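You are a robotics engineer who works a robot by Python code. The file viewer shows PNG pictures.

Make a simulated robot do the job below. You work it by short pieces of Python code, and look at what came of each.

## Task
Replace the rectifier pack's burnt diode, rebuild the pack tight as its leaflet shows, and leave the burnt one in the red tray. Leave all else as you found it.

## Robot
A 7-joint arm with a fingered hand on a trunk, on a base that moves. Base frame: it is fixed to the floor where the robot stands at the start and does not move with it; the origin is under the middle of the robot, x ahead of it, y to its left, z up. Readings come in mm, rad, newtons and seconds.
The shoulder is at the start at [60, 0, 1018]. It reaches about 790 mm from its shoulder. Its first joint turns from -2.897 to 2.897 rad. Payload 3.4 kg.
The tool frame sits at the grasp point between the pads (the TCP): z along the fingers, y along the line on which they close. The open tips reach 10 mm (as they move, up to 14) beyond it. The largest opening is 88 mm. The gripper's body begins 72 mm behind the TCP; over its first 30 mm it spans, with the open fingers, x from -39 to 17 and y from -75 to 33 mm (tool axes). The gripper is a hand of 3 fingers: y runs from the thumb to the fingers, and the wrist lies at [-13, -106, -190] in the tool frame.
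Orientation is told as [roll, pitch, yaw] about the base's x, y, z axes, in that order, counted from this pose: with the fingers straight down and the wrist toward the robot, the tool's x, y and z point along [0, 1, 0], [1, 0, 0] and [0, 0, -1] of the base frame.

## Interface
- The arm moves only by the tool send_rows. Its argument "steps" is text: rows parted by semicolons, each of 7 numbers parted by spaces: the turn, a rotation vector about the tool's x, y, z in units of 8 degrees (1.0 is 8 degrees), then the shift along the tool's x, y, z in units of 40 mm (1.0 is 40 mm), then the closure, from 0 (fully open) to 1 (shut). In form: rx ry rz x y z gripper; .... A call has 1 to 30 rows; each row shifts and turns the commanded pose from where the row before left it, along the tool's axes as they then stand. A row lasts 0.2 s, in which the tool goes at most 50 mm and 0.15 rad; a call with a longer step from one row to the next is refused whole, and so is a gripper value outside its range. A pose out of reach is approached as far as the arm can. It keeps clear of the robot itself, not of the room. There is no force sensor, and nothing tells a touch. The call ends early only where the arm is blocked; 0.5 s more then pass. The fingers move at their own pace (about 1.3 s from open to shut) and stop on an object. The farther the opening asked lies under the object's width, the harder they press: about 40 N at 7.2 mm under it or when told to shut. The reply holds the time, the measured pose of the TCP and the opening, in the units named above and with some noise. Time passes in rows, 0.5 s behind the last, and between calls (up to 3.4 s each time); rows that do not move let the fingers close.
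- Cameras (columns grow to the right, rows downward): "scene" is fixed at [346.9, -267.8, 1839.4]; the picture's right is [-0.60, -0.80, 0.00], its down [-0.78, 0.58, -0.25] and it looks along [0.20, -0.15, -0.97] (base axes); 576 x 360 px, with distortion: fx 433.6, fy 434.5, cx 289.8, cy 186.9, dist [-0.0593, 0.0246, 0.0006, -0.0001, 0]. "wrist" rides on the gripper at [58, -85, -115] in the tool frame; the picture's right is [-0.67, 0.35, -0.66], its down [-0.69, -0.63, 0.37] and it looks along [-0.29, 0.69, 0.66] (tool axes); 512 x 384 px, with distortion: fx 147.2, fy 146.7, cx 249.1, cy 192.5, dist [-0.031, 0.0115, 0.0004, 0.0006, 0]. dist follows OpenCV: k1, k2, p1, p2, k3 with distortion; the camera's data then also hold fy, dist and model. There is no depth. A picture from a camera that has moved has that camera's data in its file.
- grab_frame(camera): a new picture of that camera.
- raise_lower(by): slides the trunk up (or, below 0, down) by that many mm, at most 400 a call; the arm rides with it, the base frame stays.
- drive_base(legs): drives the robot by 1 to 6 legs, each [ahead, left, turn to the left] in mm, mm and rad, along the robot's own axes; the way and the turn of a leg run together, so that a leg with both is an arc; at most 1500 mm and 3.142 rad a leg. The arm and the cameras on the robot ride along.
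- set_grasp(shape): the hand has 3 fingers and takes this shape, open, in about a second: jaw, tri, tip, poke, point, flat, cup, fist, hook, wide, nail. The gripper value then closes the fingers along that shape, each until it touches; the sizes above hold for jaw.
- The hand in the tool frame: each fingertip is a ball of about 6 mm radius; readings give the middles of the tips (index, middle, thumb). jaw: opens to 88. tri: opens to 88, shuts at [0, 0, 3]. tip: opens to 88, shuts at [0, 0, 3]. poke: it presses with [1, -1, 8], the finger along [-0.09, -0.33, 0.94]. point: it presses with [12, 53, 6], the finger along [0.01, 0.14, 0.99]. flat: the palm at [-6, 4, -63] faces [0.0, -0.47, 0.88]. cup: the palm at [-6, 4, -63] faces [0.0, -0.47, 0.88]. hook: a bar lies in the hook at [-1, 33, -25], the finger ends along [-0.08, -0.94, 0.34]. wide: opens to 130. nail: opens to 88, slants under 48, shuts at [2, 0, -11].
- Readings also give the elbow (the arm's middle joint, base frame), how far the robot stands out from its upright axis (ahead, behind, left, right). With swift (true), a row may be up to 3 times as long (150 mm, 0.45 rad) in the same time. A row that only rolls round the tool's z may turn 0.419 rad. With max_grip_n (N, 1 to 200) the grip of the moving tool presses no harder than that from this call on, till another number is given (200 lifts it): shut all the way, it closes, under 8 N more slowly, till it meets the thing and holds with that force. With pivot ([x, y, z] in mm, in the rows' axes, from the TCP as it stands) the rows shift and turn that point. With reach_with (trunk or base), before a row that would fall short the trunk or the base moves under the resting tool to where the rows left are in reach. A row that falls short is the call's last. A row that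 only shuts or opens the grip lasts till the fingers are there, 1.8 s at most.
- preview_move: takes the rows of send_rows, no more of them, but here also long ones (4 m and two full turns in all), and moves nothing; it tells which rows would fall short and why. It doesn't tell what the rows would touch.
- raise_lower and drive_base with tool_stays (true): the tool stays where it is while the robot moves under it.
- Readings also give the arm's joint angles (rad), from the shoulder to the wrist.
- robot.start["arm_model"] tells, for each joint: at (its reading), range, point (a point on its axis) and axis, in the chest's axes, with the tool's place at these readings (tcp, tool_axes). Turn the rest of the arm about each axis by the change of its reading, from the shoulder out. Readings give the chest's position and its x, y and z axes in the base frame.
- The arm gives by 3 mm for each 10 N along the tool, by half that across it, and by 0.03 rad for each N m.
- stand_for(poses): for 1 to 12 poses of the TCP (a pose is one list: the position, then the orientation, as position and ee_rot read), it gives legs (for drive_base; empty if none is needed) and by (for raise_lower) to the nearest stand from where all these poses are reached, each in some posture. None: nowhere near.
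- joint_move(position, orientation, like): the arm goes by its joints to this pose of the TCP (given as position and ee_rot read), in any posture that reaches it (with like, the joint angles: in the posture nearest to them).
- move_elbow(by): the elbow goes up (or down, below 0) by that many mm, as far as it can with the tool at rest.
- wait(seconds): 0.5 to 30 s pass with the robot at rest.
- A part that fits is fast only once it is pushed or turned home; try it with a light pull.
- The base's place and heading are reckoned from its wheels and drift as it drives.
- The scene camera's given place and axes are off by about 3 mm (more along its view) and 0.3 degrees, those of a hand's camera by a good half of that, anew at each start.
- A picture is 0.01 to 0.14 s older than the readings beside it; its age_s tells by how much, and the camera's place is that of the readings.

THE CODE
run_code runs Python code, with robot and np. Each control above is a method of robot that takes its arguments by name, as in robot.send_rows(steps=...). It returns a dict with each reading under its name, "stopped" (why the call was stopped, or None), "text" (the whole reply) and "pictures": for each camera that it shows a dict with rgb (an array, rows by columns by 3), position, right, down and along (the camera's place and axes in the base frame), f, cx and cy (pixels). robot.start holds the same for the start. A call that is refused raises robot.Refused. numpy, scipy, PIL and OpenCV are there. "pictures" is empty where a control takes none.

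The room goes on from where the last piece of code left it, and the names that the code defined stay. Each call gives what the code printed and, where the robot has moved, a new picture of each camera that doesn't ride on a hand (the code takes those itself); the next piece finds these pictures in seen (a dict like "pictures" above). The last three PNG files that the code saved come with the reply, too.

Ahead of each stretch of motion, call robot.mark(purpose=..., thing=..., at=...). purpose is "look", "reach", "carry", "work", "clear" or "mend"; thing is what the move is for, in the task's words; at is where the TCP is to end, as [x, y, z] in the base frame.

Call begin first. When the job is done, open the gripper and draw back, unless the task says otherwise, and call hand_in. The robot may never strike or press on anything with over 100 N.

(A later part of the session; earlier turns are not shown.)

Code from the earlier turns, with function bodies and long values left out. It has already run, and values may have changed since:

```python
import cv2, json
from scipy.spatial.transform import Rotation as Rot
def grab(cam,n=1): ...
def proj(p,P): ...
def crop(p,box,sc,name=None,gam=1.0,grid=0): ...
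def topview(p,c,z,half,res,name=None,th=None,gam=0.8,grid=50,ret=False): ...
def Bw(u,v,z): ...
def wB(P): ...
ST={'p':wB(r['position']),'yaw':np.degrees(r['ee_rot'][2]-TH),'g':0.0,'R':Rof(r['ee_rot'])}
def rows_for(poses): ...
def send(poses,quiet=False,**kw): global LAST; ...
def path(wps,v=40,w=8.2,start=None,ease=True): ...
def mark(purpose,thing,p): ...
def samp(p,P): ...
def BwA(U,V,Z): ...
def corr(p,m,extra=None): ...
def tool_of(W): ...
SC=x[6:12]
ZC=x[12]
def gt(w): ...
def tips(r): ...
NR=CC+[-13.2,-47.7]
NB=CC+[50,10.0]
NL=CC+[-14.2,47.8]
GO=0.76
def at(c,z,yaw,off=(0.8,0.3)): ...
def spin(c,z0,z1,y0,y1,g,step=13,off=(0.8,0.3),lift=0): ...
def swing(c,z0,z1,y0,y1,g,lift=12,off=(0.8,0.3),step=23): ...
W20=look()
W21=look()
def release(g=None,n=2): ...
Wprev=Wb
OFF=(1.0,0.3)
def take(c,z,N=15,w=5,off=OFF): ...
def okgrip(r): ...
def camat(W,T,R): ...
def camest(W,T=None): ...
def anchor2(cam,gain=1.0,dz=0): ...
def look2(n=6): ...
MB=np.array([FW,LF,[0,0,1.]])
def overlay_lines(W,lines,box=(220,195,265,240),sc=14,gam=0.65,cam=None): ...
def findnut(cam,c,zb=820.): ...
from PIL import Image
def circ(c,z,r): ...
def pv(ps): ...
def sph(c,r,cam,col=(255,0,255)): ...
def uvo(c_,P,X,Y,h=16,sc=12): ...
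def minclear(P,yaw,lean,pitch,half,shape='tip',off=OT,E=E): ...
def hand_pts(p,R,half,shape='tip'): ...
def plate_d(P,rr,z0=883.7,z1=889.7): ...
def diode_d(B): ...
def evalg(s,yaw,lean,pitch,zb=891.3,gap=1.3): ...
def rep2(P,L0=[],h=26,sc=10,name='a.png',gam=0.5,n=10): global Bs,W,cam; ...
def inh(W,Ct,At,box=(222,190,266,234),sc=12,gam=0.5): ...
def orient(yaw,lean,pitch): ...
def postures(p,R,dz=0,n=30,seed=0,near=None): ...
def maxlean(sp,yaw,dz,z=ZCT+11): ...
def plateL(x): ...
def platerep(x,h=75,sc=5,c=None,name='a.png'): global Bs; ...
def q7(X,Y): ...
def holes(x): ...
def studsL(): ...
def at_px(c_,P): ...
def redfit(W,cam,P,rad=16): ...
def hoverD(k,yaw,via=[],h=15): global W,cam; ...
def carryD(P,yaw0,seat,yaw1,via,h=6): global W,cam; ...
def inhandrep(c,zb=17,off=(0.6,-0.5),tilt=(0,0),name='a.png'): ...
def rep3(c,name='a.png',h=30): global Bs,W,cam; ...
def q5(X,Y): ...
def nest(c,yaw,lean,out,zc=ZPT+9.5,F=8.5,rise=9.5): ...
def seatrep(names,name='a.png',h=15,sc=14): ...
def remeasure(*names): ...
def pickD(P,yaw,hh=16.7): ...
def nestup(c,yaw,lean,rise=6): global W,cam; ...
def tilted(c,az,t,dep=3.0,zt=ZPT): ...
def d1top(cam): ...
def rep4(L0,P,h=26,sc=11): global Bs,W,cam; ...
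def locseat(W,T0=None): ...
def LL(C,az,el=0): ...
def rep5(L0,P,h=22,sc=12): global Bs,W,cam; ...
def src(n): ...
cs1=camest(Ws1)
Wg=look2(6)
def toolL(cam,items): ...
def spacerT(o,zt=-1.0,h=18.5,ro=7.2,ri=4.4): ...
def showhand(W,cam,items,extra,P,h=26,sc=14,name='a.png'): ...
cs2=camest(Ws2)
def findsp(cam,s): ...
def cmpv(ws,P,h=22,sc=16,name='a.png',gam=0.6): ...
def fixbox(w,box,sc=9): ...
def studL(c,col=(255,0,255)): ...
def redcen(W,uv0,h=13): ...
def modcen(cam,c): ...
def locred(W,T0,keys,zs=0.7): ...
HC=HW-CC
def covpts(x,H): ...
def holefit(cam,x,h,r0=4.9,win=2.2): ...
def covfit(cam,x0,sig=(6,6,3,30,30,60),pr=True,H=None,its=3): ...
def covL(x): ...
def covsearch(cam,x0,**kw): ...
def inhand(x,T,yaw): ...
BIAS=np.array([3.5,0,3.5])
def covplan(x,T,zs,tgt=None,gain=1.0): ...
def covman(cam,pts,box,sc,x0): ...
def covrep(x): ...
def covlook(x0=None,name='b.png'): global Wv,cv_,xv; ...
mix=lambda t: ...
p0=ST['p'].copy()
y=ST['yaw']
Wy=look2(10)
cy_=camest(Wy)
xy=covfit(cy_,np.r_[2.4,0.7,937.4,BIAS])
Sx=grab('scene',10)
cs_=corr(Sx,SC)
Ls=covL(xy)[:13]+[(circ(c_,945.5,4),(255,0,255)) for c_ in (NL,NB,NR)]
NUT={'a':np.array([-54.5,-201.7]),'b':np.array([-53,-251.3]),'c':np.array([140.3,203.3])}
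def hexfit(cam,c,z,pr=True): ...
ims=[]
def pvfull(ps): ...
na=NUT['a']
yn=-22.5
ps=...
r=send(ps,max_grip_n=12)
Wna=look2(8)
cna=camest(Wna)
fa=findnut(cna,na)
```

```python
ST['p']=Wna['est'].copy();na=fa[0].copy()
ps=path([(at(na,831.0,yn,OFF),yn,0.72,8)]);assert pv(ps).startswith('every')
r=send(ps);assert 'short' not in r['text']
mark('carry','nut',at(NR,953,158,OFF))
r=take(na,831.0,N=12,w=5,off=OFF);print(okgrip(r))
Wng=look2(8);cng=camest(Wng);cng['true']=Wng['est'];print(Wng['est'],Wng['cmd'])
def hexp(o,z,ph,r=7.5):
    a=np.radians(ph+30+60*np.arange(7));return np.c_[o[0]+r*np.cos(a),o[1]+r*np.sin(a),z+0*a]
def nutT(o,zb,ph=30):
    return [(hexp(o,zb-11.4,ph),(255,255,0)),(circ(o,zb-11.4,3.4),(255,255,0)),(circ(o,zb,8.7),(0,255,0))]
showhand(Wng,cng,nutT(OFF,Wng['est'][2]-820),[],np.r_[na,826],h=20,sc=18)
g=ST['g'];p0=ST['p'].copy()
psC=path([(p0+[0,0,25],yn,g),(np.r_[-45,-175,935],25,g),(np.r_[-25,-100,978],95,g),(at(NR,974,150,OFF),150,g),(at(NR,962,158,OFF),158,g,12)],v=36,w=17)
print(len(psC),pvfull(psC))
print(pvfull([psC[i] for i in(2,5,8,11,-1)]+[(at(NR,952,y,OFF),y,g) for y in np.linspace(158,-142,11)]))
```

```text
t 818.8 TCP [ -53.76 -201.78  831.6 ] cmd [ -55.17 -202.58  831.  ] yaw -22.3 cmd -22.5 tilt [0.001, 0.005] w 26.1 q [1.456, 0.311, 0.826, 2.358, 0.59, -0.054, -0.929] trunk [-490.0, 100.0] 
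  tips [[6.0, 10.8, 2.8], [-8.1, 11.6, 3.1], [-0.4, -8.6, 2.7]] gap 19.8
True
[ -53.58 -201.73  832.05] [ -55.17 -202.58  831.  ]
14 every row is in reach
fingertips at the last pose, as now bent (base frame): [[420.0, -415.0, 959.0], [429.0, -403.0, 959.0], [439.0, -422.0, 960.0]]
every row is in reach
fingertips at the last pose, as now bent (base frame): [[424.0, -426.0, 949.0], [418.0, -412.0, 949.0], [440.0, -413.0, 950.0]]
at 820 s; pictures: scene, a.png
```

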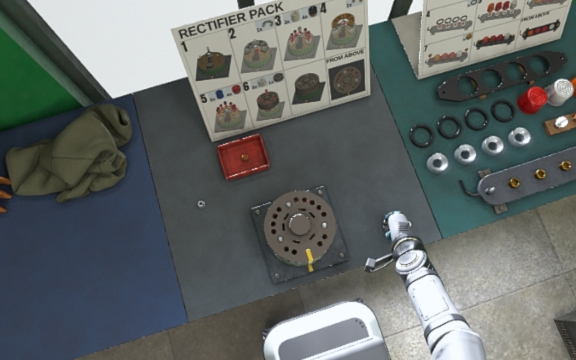

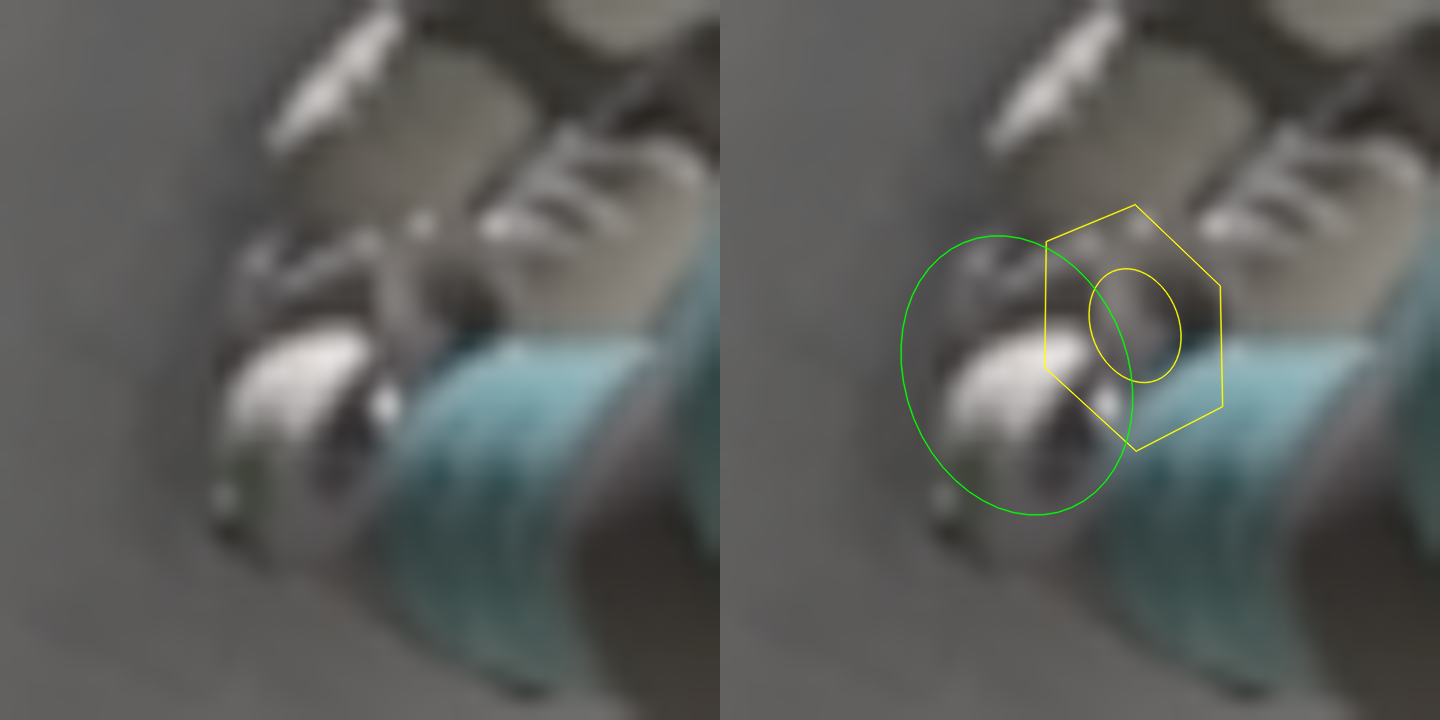

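```python
ON=np.array([-0.3,1.6])
psC=path([(p0+[0,0,25],yn,g),(np.r_[-45,-175,935],25,g),(np.r_[-25,-100,978],95,g),(at(NR,974,150,ON),150,g),(at(NR,963,158,ON),158,g,12)],v=36,w=17)
assert pv(psC).startswith('every')
r=send(psC);tips(r);assert 'short' not in r['text']
COVH=np.array([2.4,0.7,937.4])
def locc(W,pr=True,T0=None):
    T=np.array(W['est'] if T0 is None else T0,float)
    x=covfit(camest(W,T),np.r_[COVH,0,0,0],sig=(4,4,1.5,2.5,2.5,4),pr=False)
    if x is None:
        cam=camest(W,T);cam['true']=T;return cam
    Pt,Rt=tool_of(W);dR=Rot.from_rotvec(-x[3:]/1000).as_matrix()
    T2=COVH+dR@(T-x[:3]);cam=camat(W,T2,MB.T@dR@MB@Rt);cam['true']=T2
    if pr: print('  locc',T2.round(2),'vs cmd',(T2-W['cmd']).round(1),'vs est',(T2-W['est']).round(1),'rot',x[3:].round(1))
    return cam
Wh1_=look2(10);ch1=locc(Wh1_)
def stL(c): return [(circ(c,z,4),(255,0,255)) for z in(937.4,945.5)]
showhand(Wh1_,ch1,nutT(ON,11),stL(NR),np.r_[NR,952],h=22,sc=16)
Image.fromarray(overlay_lines(Wh1_,covL(np.r_[COVH,0,0,0])[:13]+stL(NB)+stL(NL),(150,80,350,300),4,0.7,ch1)).save('b.png')
```

```text
Traceback (most recent call last):
  File "code345", line 4, in <module>
    r=send(psC);tips(r);assert 'short' not in r['text']
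  File "code7", line 25, in send
    r=robot.send_rows(steps='; '.join(rows),**kw);LAST=r
Refused: row 3 steps farther than a row can; nothing moved
at 820 s; pictures: scene
```

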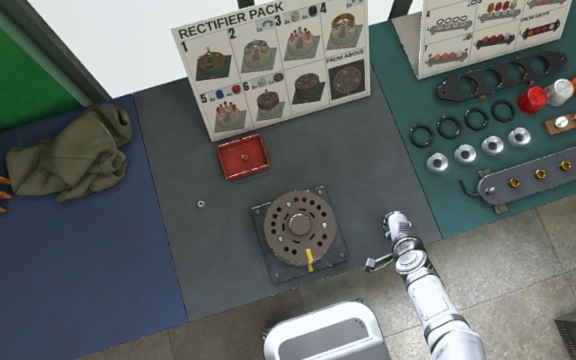

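```python
psC=path([(p0+[0,0,25],yn+4,g),(np.r_[-45,-175,935],35,g),(np.r_[-25,-100,976],100,g),(at(NR,972,150,ON),150,g),(at(NR,963,158,ON),158,g,12)],v=36,w=8.3)
print(len(psC));assert pv(psC).startswith('every')
r=send(psC);tips(r);assert 'short' not in r['text']
COVH=np.array([2.4,0.7,937.4])
def locc(W,pr=True,T0=None):
    T=np.array(W['est'] if T0 is None else T0,float)
    x=covfit(camest(W,T),np.r_[COVH,0,0,0],sig=(4,4,1.5,2.5,2.5,4),pr=False)
    if x is None:
        cam=camest(W,T);cam['true']=T;return cam
    Pt,Rt=tool_of(W);dR=Rot.from_rotvec(-x[3:]/1000).as_matrix()
    T2=COVH+dR@(T-x[:3]);cam=camat(W,T2,MB.T@dR@MB@Rt);cam['true']=T2
    if pr: print('  locc',T2.round(2),'vs cmd',(T2-W['cmd']).round(1),'vs est',(T2-W['est']).round(1),'rot',x[3:].round(1))
    return cam
Wh1_=look2(10);ch1=locc(Wh1_)
def stL(c): return [(circ(c,z,4),(255,0,255)) for z in(937.4,945.5)]
showhand(Wh1_,ch1,nutT(ON,11),stL(NR),np.r_[NR,952],h=22,sc=16)
Image.fromarray(overlay_lines(Wh1_,covL(np.r_[COVH,0,0,0])[:13]+stL(NB)+stL(NL),(150,80,350,300),4,0.7,ch1)).save('b.png')
```

```text
23
t 825.4 TCP [ -7.86 -47.99 962.3 ] cmd [ -9.82 -47.92 963.  ] yaw 158.1 cmd 158.0 tilt [0.004, 0.0] w 9.6 q [0.824, 0.934, 1.197, 1.264, -0.435, 1.974, -2.407] trunk [-490.0, 100.0] 
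  tips [[6.9, 8.8, 2.7], [-8.1, 11.6, 3.1], [-0.1, -7.9, 2.9]] gap 18.1
few holes 0
at 825 s; pictures: scene, a.png, b.png
```

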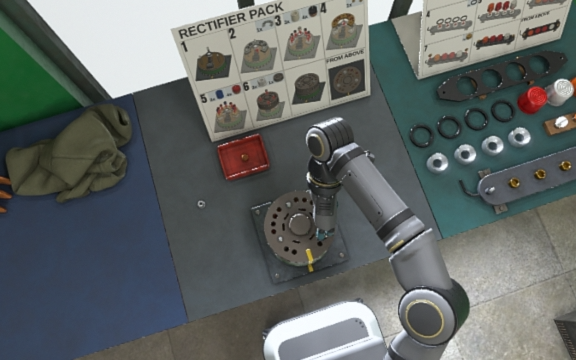

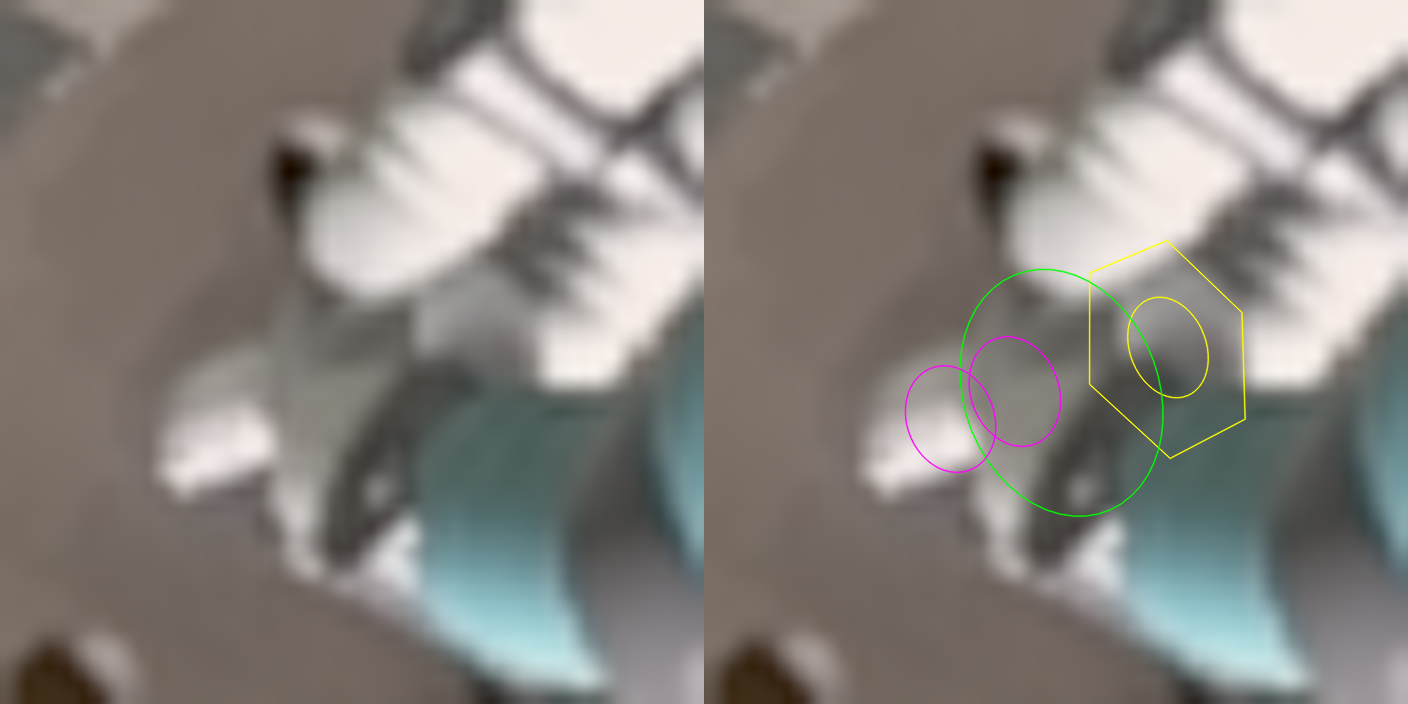

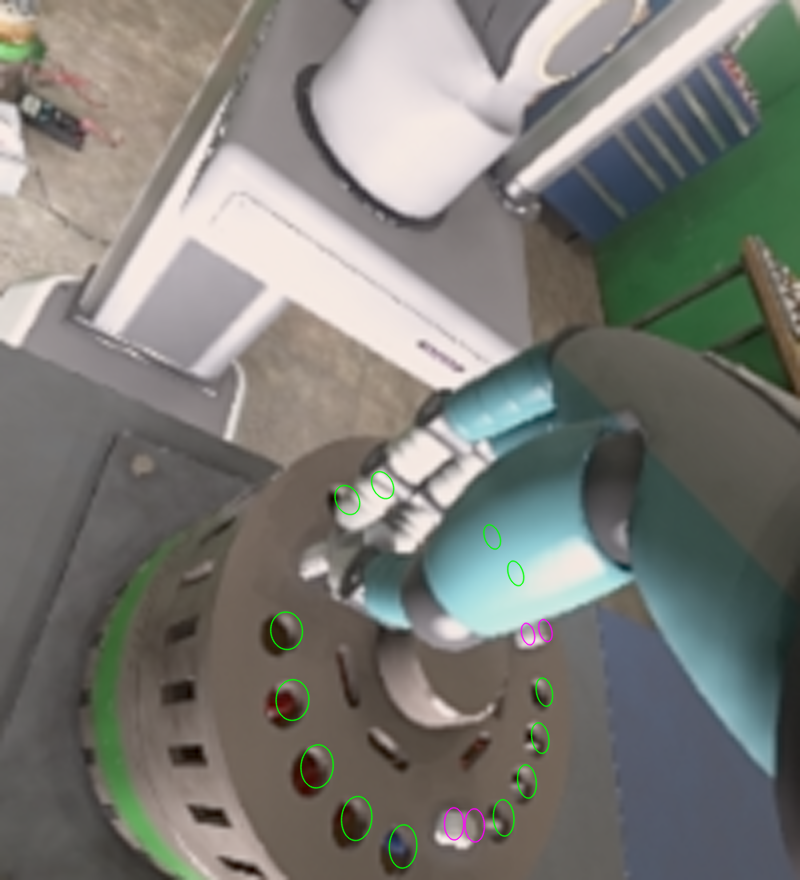

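```python
from scipy.optimize import minimize
from scipy.ndimage import map_coordinates
_an=np.radians(np.arange(0,360,10));_dir=np.c_[np.cos(_an),np.sin(_an)]
def locc(W,pr=True,T0=None,rad=3.5):
    T=np.array(W['est'] if T0 is None else T0,float);Pt,Rt=tool_of(W)
    im=np.array(W['rgb'],np.float32);up=4;imu=cv2.resize(im,None,fx=up,fy=up,interpolation=cv2.INTER_CUBIC)
    Hh=HC+COVH[:2];rr=np.array([4.65,6.05,7.3])
    Pq=Hh[:,None,None,:]+_dir[None,:,None,:]*rr[None,None,:,None];PB=BwA(Pq[...,0],Pq[...,1],COVH[2])
    mk=lambda e:camat(W,T+e[:3],MB.T@Rot.from_rotvec(e[3:]/1000).as_matrix()@MB@Rt)
    def col(e):
        uv=((proj(mk(e),PB)+.5)*up-.5).astype(np.float32).reshape(len(Hh),-1,2)
        return cv2.remap(imu,uv[...,0],uv[...,1],cv2.INTER_LINEAR).reshape(len(Hh),len(_an),3,3)
    def score(e,msk=None):
        C=col(e);bg=np.median(C[:,:,2],1)[:,None];ok=(np.abs(C[:,:,2]-bg).sum(-1)<25)&((bg[...,0]-bg[...,2])>10)&((bg[...,0]-bg[...,2])<40)&(bg[...,0]<175)
        d=lambda k:np.minimum(np.abs(C[:,:,k]-bg).sum(-1),110)
        if msk is None: return ((d(0)-d(1))*ok).sum(),ok
        return ((d(0)-1.3*d(1))*msk).sum()
    G=[(score(np.r_[a,b,0,0,0,0])[0],a,b) for a in np.arange(-rad,rad+.1,0.7) for b in np.arange(-rad,rad+.1,0.7)]
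    _,a,b=max(G);e=np.r_[a,b,0,0,0,0.];ok=score(e)[1];ok[ok.sum(1)<18]=False
    s0=score(e,ok);sig=np.array([5,5,1.0,2.5,2.5,3])
    f=minimize(lambda e:-score(e,ok)/abs(s0)*150+0.5*np.sum((e/sig)**2),e,method='Powell',options=dict(xtol=0.02,ftol=1e-4,direc=np.diag([.3,.3,.3,1,1,1])));e=f.x
    cam=mk(e);cam['true']=T+e[:3]
    if pr: print('  locc',cam['true'].round(2),'vs cmd',(cam['true']-W['cmd']).round(1),'vs est',e[:3].round(1),'rot',e[3:].round(1),'holes',int((ok.sum(1)>0).sum()),'score',int(score(e,ok)/max(1,ok.sum())))
    return cam
for w in(Wv,Wy): locc(w)
ch1=locc(Wh1_)
showhand(Wh1_,ch1,nutT(ON,11),stL(NR),np.r_[NR,952],h=22,sc=16)
Image.fromarray(overlay_lines(Wh1_,[(circ(h+COVH[:2],COVH[2],5.35),(0,255,0)) for h in HC]+stL(NB)+stL(NL)+stL(NR),(190,180,310,310),7,0.7,ch1)).save('b.png')
```

```text
locc [  1.57   0.18 948.66] vs cmd [-1.1  0.5 -1.2] vs est [-1.1 -0.5 -1.1] rot [-0.8 -0.2 -1.9] holes 9 score 62
  locc [ -0.61  -7.34 983.06] vs cmd [-1.2  1.   0.2] vs est [-1.7  0.3  0.3] rot [-0.6  1.  -0. ] holes 12 score 59
  locc [ -9.59 -45.67 963.05] vs cmd [0.2 2.3 0.1] vs est [-1.7  2.6 -0.2] rot [ 2.4  1.1 -5.5] holes 10 score 52
at 825 s; pictures: a.png, b.png
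```

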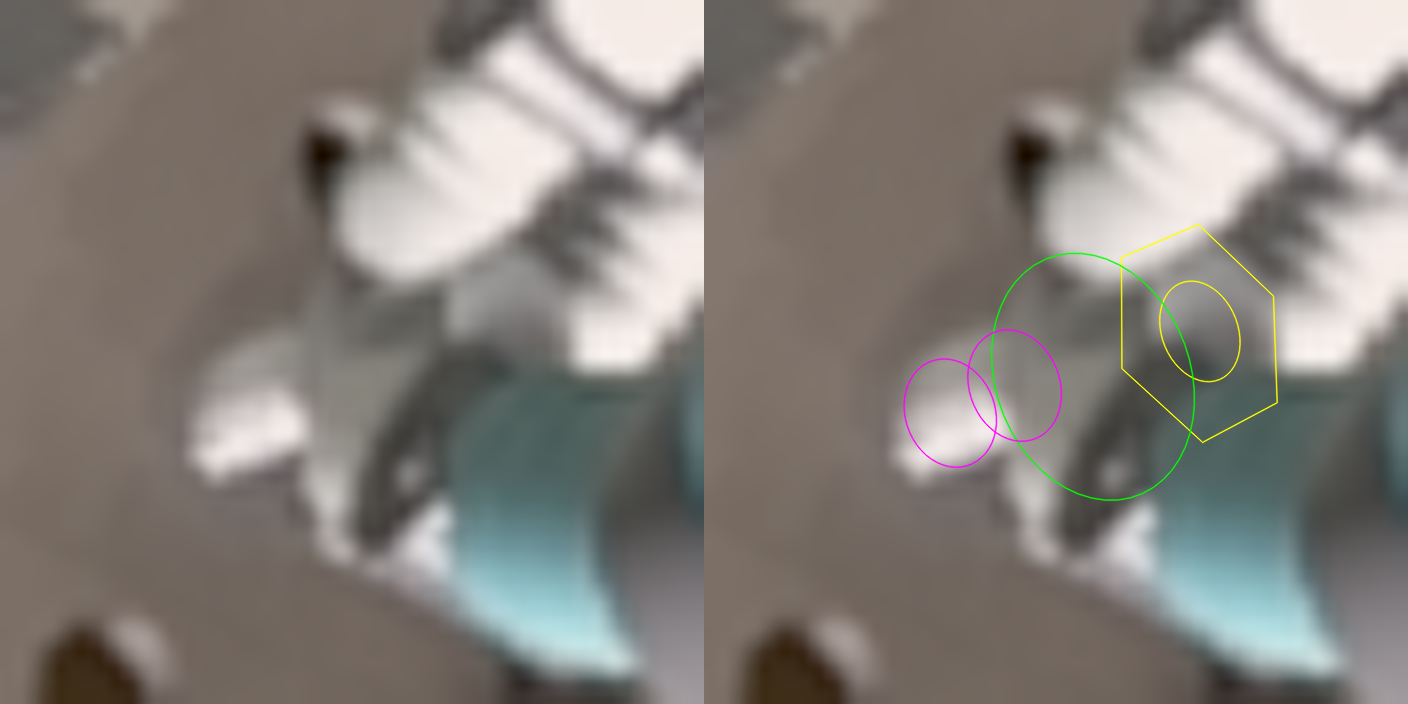

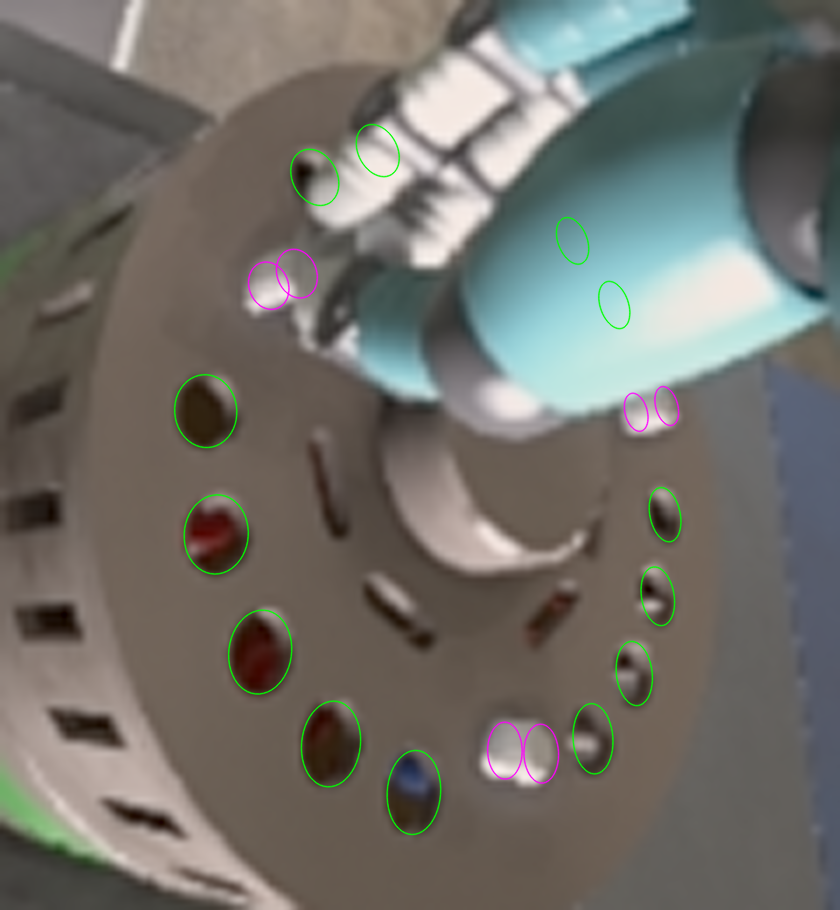

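```python
OLD=[]
for k,v in list(globals().items()):
    vs=[(k,v)] if isinstance(v,dict) else ([(f'{k}[{i}]',u) for i,u in enumerate(v)] if isinstance(v,(list,tuple)) and len(v)<20 and k!='OLD' else [])
    for n,u in vs:
        if isinstance(u,dict) and 'rgb' in u and 'cmd' in u and 'true' not in u and 944<u['cmd'][2]<975 and min(np.linalg.norm(np.array(u['cmd'][:2])-c_) for c_ in(NR,NB,NL))<4 and abs(u.get('yaw',0))>100:
            OLD.append((n,u));print(n,u['cmd'],u['yaw'],end=' | ')
```

```text
W16 [-10.8 -47.  949.4] 158.0 | W17 [-10.8 -47.  949.4] 158 | W18 [-11.45 -46.23 949.84] -142 | W19 [-11.45 -46.23 949.84] -142 | W20 [-10.61 -46.41 951.14] 158.0 | W21 [-10.61 -46.41 951.14] 158 | Wprev [-10.61 -46.41 955.89] 158 | Wh1_ [ -9.82 -47.92 963.  ] 158.0 |
at 825 s; pictures: none, as the robot has not moved
```

```python
ims=[];ims2=[]
for w in(W20,W21,Wprev,Wh1_):
    cm=locc(w,T0=w.get('est',w['cmd']));T=cm['true'];Rb=MB@tool_of(w)[1]
    print('   stud in tool',(Rb.T@(np.r_[NR,ZC]-T)).round(1))
    ims.append(crop(w,(208,208,252,252),9,gam=0.75))
    L_=[(T+P@Rb.T,col) for P,col in nutT(ON,11)]+stL(NR)
    ims2.append(overlay_lines(w,L_,(208,208,252,252),9,0.75,cm))
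Image.fromarray(np.vstack([np.hstack(ims),np.hstack(ims2)])).save('a.png')
```

```text
locc [ -8.67 -44.52 950.01] vs cmd [ 1.9  1.9 -1.1] vs est [ 1.9  1.9 -1.1] rot [-0.1  0.6 -5.3] holes 9 score 51
   stud in tool [ 3.3  1.4 12.7]
  locc [ -9.94 -45.05 950.73] vs cmd [ 0.7  1.4 -0.4] vs est [ 0.7  1.4 -0.4] rot [ 1.9  1.8 -3.7] holes 9 score 51
   stud in tool [ 2.3  0.4 13.4]
  locc [ -9.7  -44.61 955.67] vs cmd [ 0.9  1.8 -0.2] vs est [ 0.9  1.8 -0.2] rot [ 1.   0.3 -4. ] holes 9 score 51
   stud in tool [ 2.8  0.4 18.3]
  locc [ -9.59 -45.67 963.05] vs cmd [0.2 2.3 0.1] vs est [-1.7  2.6 -0.2] rot [ 2.4  1.1 -5.5] holes 10 score 52
   stud in tool [ 1.8  1.  25.7]
at 825 s; pictures: a.png
```

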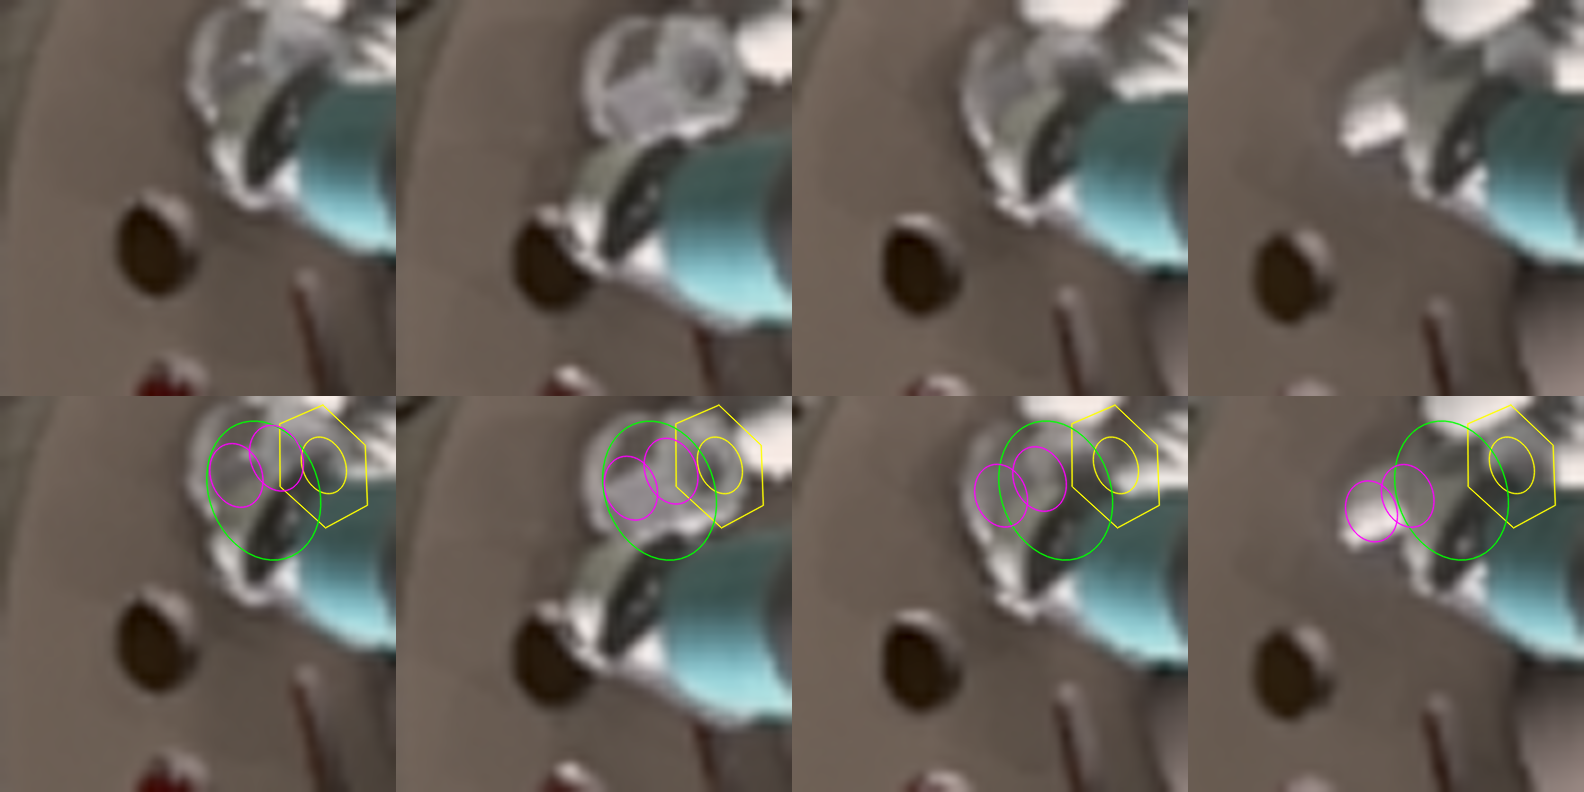

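```python
ON=np.array([-1.0,2.5]);anchor2(ch1,1.0,-0.3);g=ST['g']
r=send([(at(NR,z,158,ON),158,g) for z in(960.5,958,956,954.3,953)]);tips(r)
def nutlook(c,o,zb=11.3,name='a.png',ph=30):
    W=look2(8);cm=locc(W);T=cm['true'];Rb=MB@ST['R']
    print('   stud in tool',(Rb.T@(np.r_[c,ZC]-T)).round(1))
    L_=[(T+P@Rb.T,col) for P,col in nutT(o,zb,ph)]+stL(c)
    Image.fromarray(np.hstack([crop(W,(200,196,260,250),12,gam=0.75),overlay_lines(W,L_,(200,196,260,250),12,0.75,cm)])).save(name)
    return W,cm
Wt_,ct_=nutlook(NR,ON)
```

```text
t 827.0 TCP [ -9.16 -50.66 953.  ] cmd [ -9.25 -48.9  953.  ] yaw 158.0 cmd 158.0 tilt [-0.005, -0.006] w 10.1 q [0.833, 0.948, 1.189, 1.278, -0.445, 1.955, -2.421] trunk [-490.0, 100.0] 
  tips [[6.9, 8.8, 2.7], [-7.0, 10.7, 2.8], [0.8, -8.9, 2.5]] gap 18.6
  locc [ -9.92 -49.7  954.19] vs cmd [-0.7 -0.8  1.2] vs est [-0.5  0.7 -0. ] rot [ 0.2  0.  -5.3] holes 9 score 50
   stud in tool [-2.   2.2 16.8]
at 827 s; pictures: scene, a.png
```

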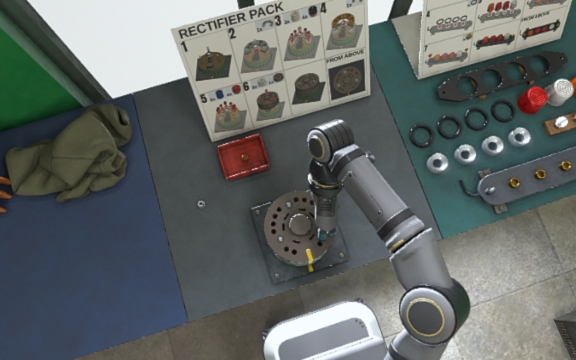

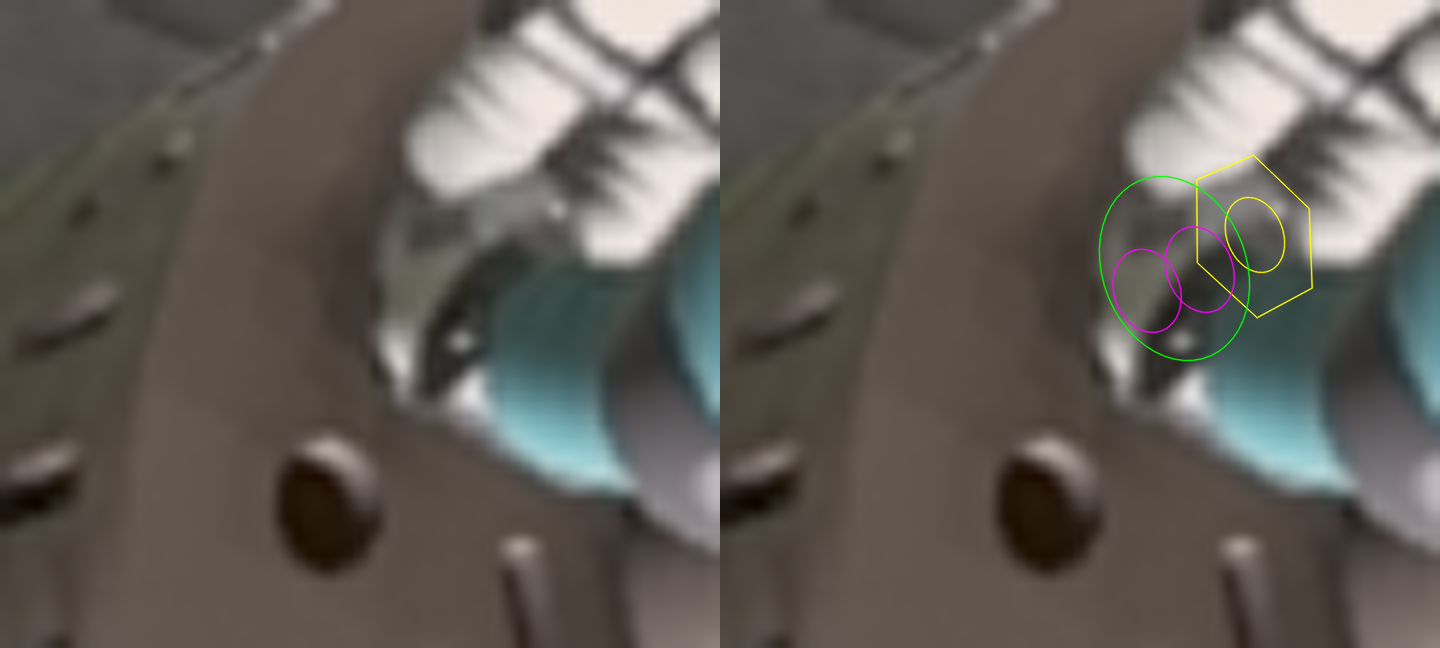

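```python
ON=np.array([-0.8,1.9]);anchor2(ct_,0.7,-0.84)
mark('work','nut',at(NR,951.8,-142,ON))
ps=spin(NR,953,951.8,158,-142,g,step=13,off=ON)
print(len(ps),pv(ps));assert pv(ps).startswith('every')
r=send(ps);tips(r)
Wt2_,ct2_=nutlook(NR,ON)
```

```text
25 every row is in reach
t 832.4 TCP [ -8.88 -47.81 952.7 ] cmd [ -9.2 -46.5 951.8] yaw -142.0 cmd -142.0 tilt [0.001, -0.009] w 8.7 q [2.396, -0.714, 2.135, 1.478, 0.082, 1.676, 2.215] trunk [-490.0, 100.0] 
  tips [[6.9, 8.8, 2.7], [-8.1, 8.7, 1.9], [-0.9, -9.2, 1.8]] gap 17.9
  locc [ -9.83 -47.22 952.13] vs cmd [-0.6 -0.7  0.3] vs est [-0.9  0.8 -0.7] rot [0.7 2.4 1.3] holes 11 score 54
   stud in tool [-1.   1.  14.8]
at 832 s; pictures: scene, a.png
```

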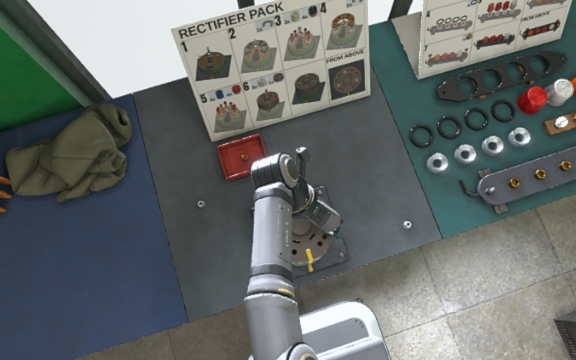

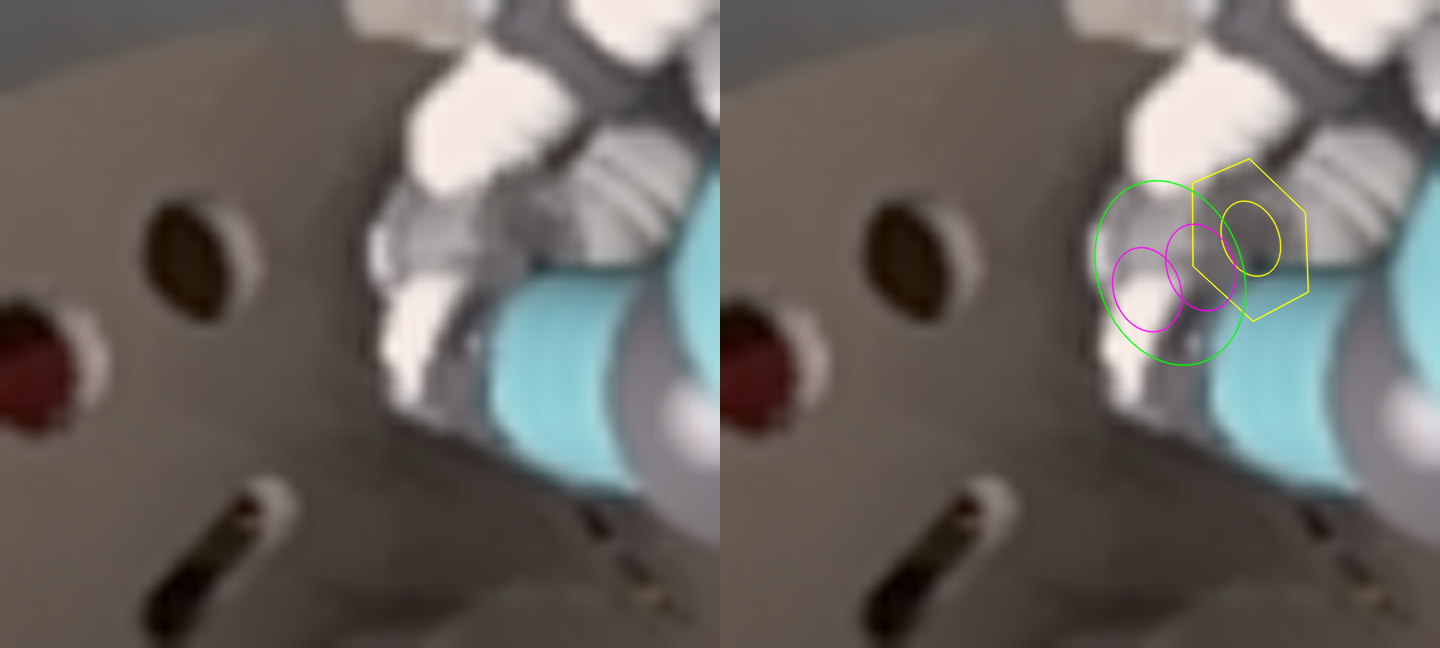

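```python
def nutB(c,zb,ph):
    return [(hexp(c,zb+11.4,ph),(255,255,0)),(circ(c,zb+11.4,3.4),(255,255,0)),(circ(c,zb,8.7),(0,255,0))]
def nutfit(cam,c,z0,pr=True):
    """height of the nut's foot and its flats' angle, from the edges of top face and flange"""
    im=np.array(cam['rgb'],np.float32).mean(-1);imu=cv2.resize(im,None,fx=4,fy=4,interpolation=cv2.INTER_CUBIC)
    def val(P):
        uv=((proj(cam,BwA(P[...,0],P[...,1],P[...,2]))+.5)*4-.5).astype(np.float32).reshape(1,-1,2);return cv2.remap(imu,uv[...,0],uv[...,1],cv2.INTER_LINEAR).ravel()
    cp=wB(cam['position']);az=np.degrees(np.arctan2(cp[1]-c[1],cp[0]-c[0]))
    an=np.radians(np.arange(0,360,6.));fl=np.radians(az+np.arange(-95,30,5.));out=[]
    def e(a,r_,z):
        f=lambda d:np.c_[c[0]+(r_+d)*np.cos(a),c[1]+(r_+d)*np.sin(a),z+0*a];return np.sqrt(np.abs(val(f(0.6))-val(f(-0.6)))).mean()
    for z in np.arange(z0-3,z0+3.01,0.2):
        b=0.6*e(an,3.4,z+11.4)+0.7*e(fl,8.7,z+0.3)
        for ph in range(0,60,2):
            d=(np.degrees(an)-ph+30)%60-30;out.append((b+e(an,6.5/np.cos(np.radians(d)),z+11.4),z,ph))
    s_,z,ph=max(out)
    if pr: print('   nut foot +%.1f flats %d score %.1f'%(z-COVH[2],ph,s_))
    return z,ph
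def openlook(c,z0,name):
    W=look2(8);cm=locc(W);z,ph=nutfit(cm,c,z0)
    im=np.vstack([crop(W,(205,200,255,245),10,gam=0.75),overlay_lines(W,nutB(c,z,ph),(205,200,255,245),10,0.75,cm)])
    return W,cm,z,ph,im
anchor2(ct2_,0.7,-0.2)
r=release(GO);Wo_a,cm_a,za,pha,ima=openlook(NR,940.8,'a')
ON=np.array([-0.2,1.2])
ps=swing(NR,ST['p'][2],za+11.2,-142,158,GO,off=ON)
print(len(ps),pv(ps));assert pv(ps).startswith('every')
r=send(ps);tips(r)
Wo_b,cm_b,zb_,phb,imb=openlook(NR,za,'b')
Image.fromarray(np.hstack([ima,imb])).save('a.png')
```

```text
locc [ -8.79 -47.23 951.95] vs cmd [ 0.9 -0.2  0.1] vs est [-0.9  0.3 -0.3] rot [1.1 2.2 2.9] holes 11 score 57
   nut foot +3.8 flats 26 score 10.9
18 every row is in reach
t 837.8 TCP [ -8.33 -48.15 952.2 ] cmd [-10.15 -47.68 952.4 ] yaw 158.0 cmd 158.0 tilt [-0.006, -0.008] w 22.4 q [0.867, 1.061, 1.347, 1.274, -0.557, 2.0, -2.321] trunk [-490.0, 100.0] 
  tips [[8.0, 16.8, 2.6], [-8.4, 16.8, 2.7], [0.2, -18.0, 2.2]] gap 34.8
  locc [ -9.43 -47.44 951.58] vs cmd [ 0.7  0.2 -0.8] vs est [-1.2  0.9 -0.6] rot [-0.9 -0.6 -2.3] holes 9 score 51
   nut foot +3.2 flats 24 score 11.8
at 838 s; pictures: scene, a.png
```

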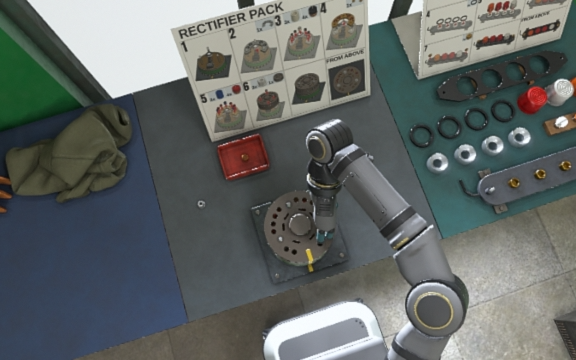

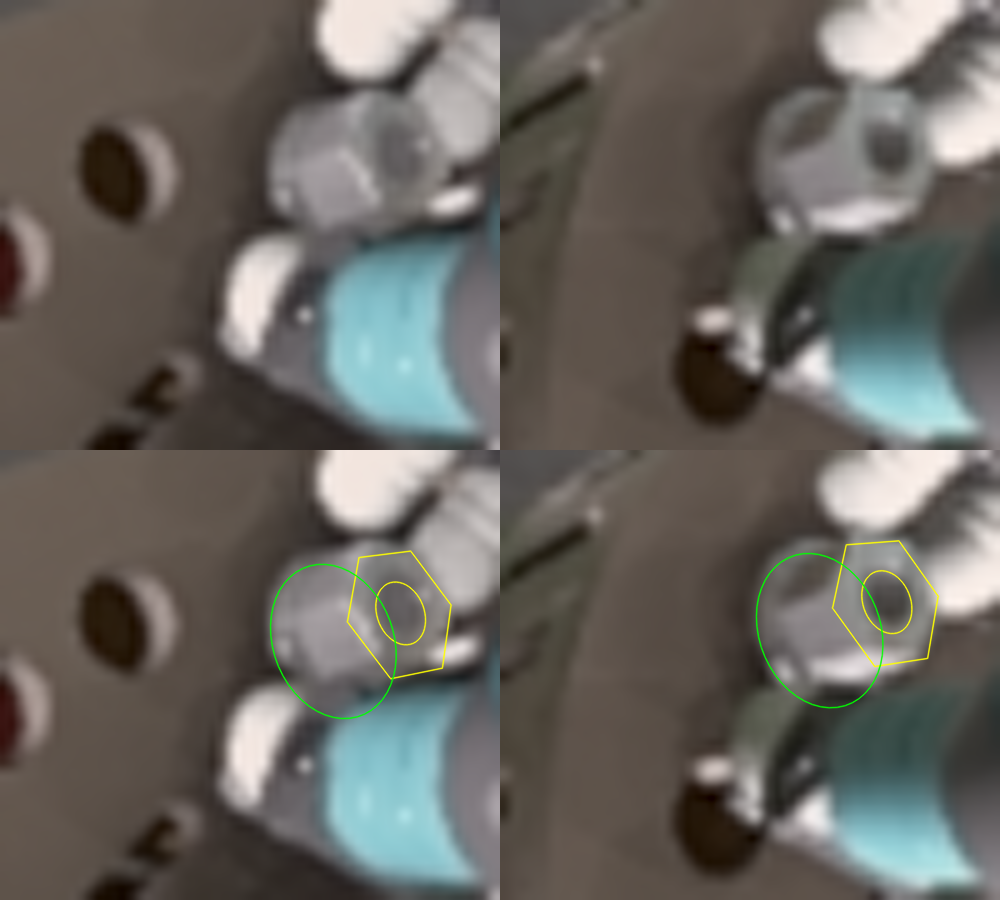

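```python
ON=np.array([0.2,0.9]);PIT=1.25
def tstroke(c,cam,zf,y1,N=15,step=13,zmin=None):
    """grip where the open hand stands and turn clockwise to y1, then open and measure"""
    y0=ST['yaw'];anchor2(cam,0.7);z0=zf+11.2;z1=max(z0-PIT*(y0-y1)/360,COVH[2]+11.2)
    mark('work','nut',at(c,z1,y1,ON))
    r=take(c,z0,N=N,w=5,off=ON)
    ps=spin(c,z0,z1,y0,y1,gt(5),step=step,off=ON);assert pv(ps).startswith('every')
    r=send(ps);tips(r);Wh=look2(4)
    release(GO);return openlook(c,z1-11.2,'')+(Wh,)
def back(c,cam,zf,y0):
    anchor2(cam,0.6);ps=swing(c,ST['p'][2],zf+11.2,ST['yaw'],y0,GO,off=ON);assert pv(ps).startswith('every')
    send(ps,quiet=True);return openlook(c,zf,'')
ims=[];zf=940.9
A=tstroke(NR,cm_b,zf,-142);ims.append(A[4]);zf=(zf-1.04+A[2])/2
B=back(NR,A[1],zf,158);ims.append(B[4]);print('zf',zf,A[2],B[2])
assert (A[2]+B[2])/2<940.5
zf=(zf+B[2])/2
A=tstroke(NR,B[1],zf,-142);ims.append(A[4]);zf=(zf-1.04+A[2])/2;print('zf',zf)
Image.fromarray(np.hstack(ims)).save('a.png')
```

```text
tips [[7.7, 9.4, 3.4], [-7.9, 8.6, 3.2], [1.3, -9.0, 1.9]] gap 18.0
t 845.4 TCP [-10.48 -46.25 951.4 ] cmd [-10.61 -46.33 951.06] yaw -141.8 cmd -142.0 tilt [-0.006, 0.0] w 8.4 q [2.382, -0.716, 2.121, 1.487, 0.098, 1.672, 2.204] trunk [-490.0, 100.0] 
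  tips [[7.7, 9.4, 3.4], [-7.6, 8.1, 1.9], [-0.1, -8.8, 1.4]] gap 17.6
  locc [-10.58 -46.3  951.96] vs cmd [0.  0.  0.9] vs est [-0.2  0.7  0.5] rot [-1.4  1.4 -1.7] holes 11 score 57
   nut foot +3.1 flats 30 score 11.9
  locc [-10.23 -47.25 950.99] vs cmd [ 0.1 -0.1 -0.4] vs est [-0.5  1.  -0. ] rot [ 0.1 -0.1 -4.7] holes 9 score 50
   nut foot +2.4 flats 58 score 12.7
zf 940.159166666667 940.4583333333342 939.7591666666676
  tips [[7.5, 9.9, 2.9], [-8.4, 9.5, 4.2], [-0.7, -9.5, 2.0]] gap 19.2
t 859.7 TCP [-11.27 -46.1  951.4 ] cmd [-10.61 -46.33 950.12] yaw -141.9 cmd -142.0 tilt [0.001, -0.004] w 7.7 q [2.377, -0.716, 2.117, 1.491, 0.094, 1.669, 2.211] trunk [-490.0, 100.0] 
  tips [[7.5, 9.9, 4.3], [-7.7, 9.2, 2.7], [0.9, -9.0, 2.5]] gap 18.6
  locc [-10.73 -45.75 951.68] vs cmd [-0.1  0.6  1.6] vs est [ 0.1  0.1 -0.3] rot [-0.5  2.5 -2.1] holes 11 score 56
   nut foot +1.7 flats 48 score 11.2
zf 939.0183333333343
at 862 s; pictures: scene, a.png
```

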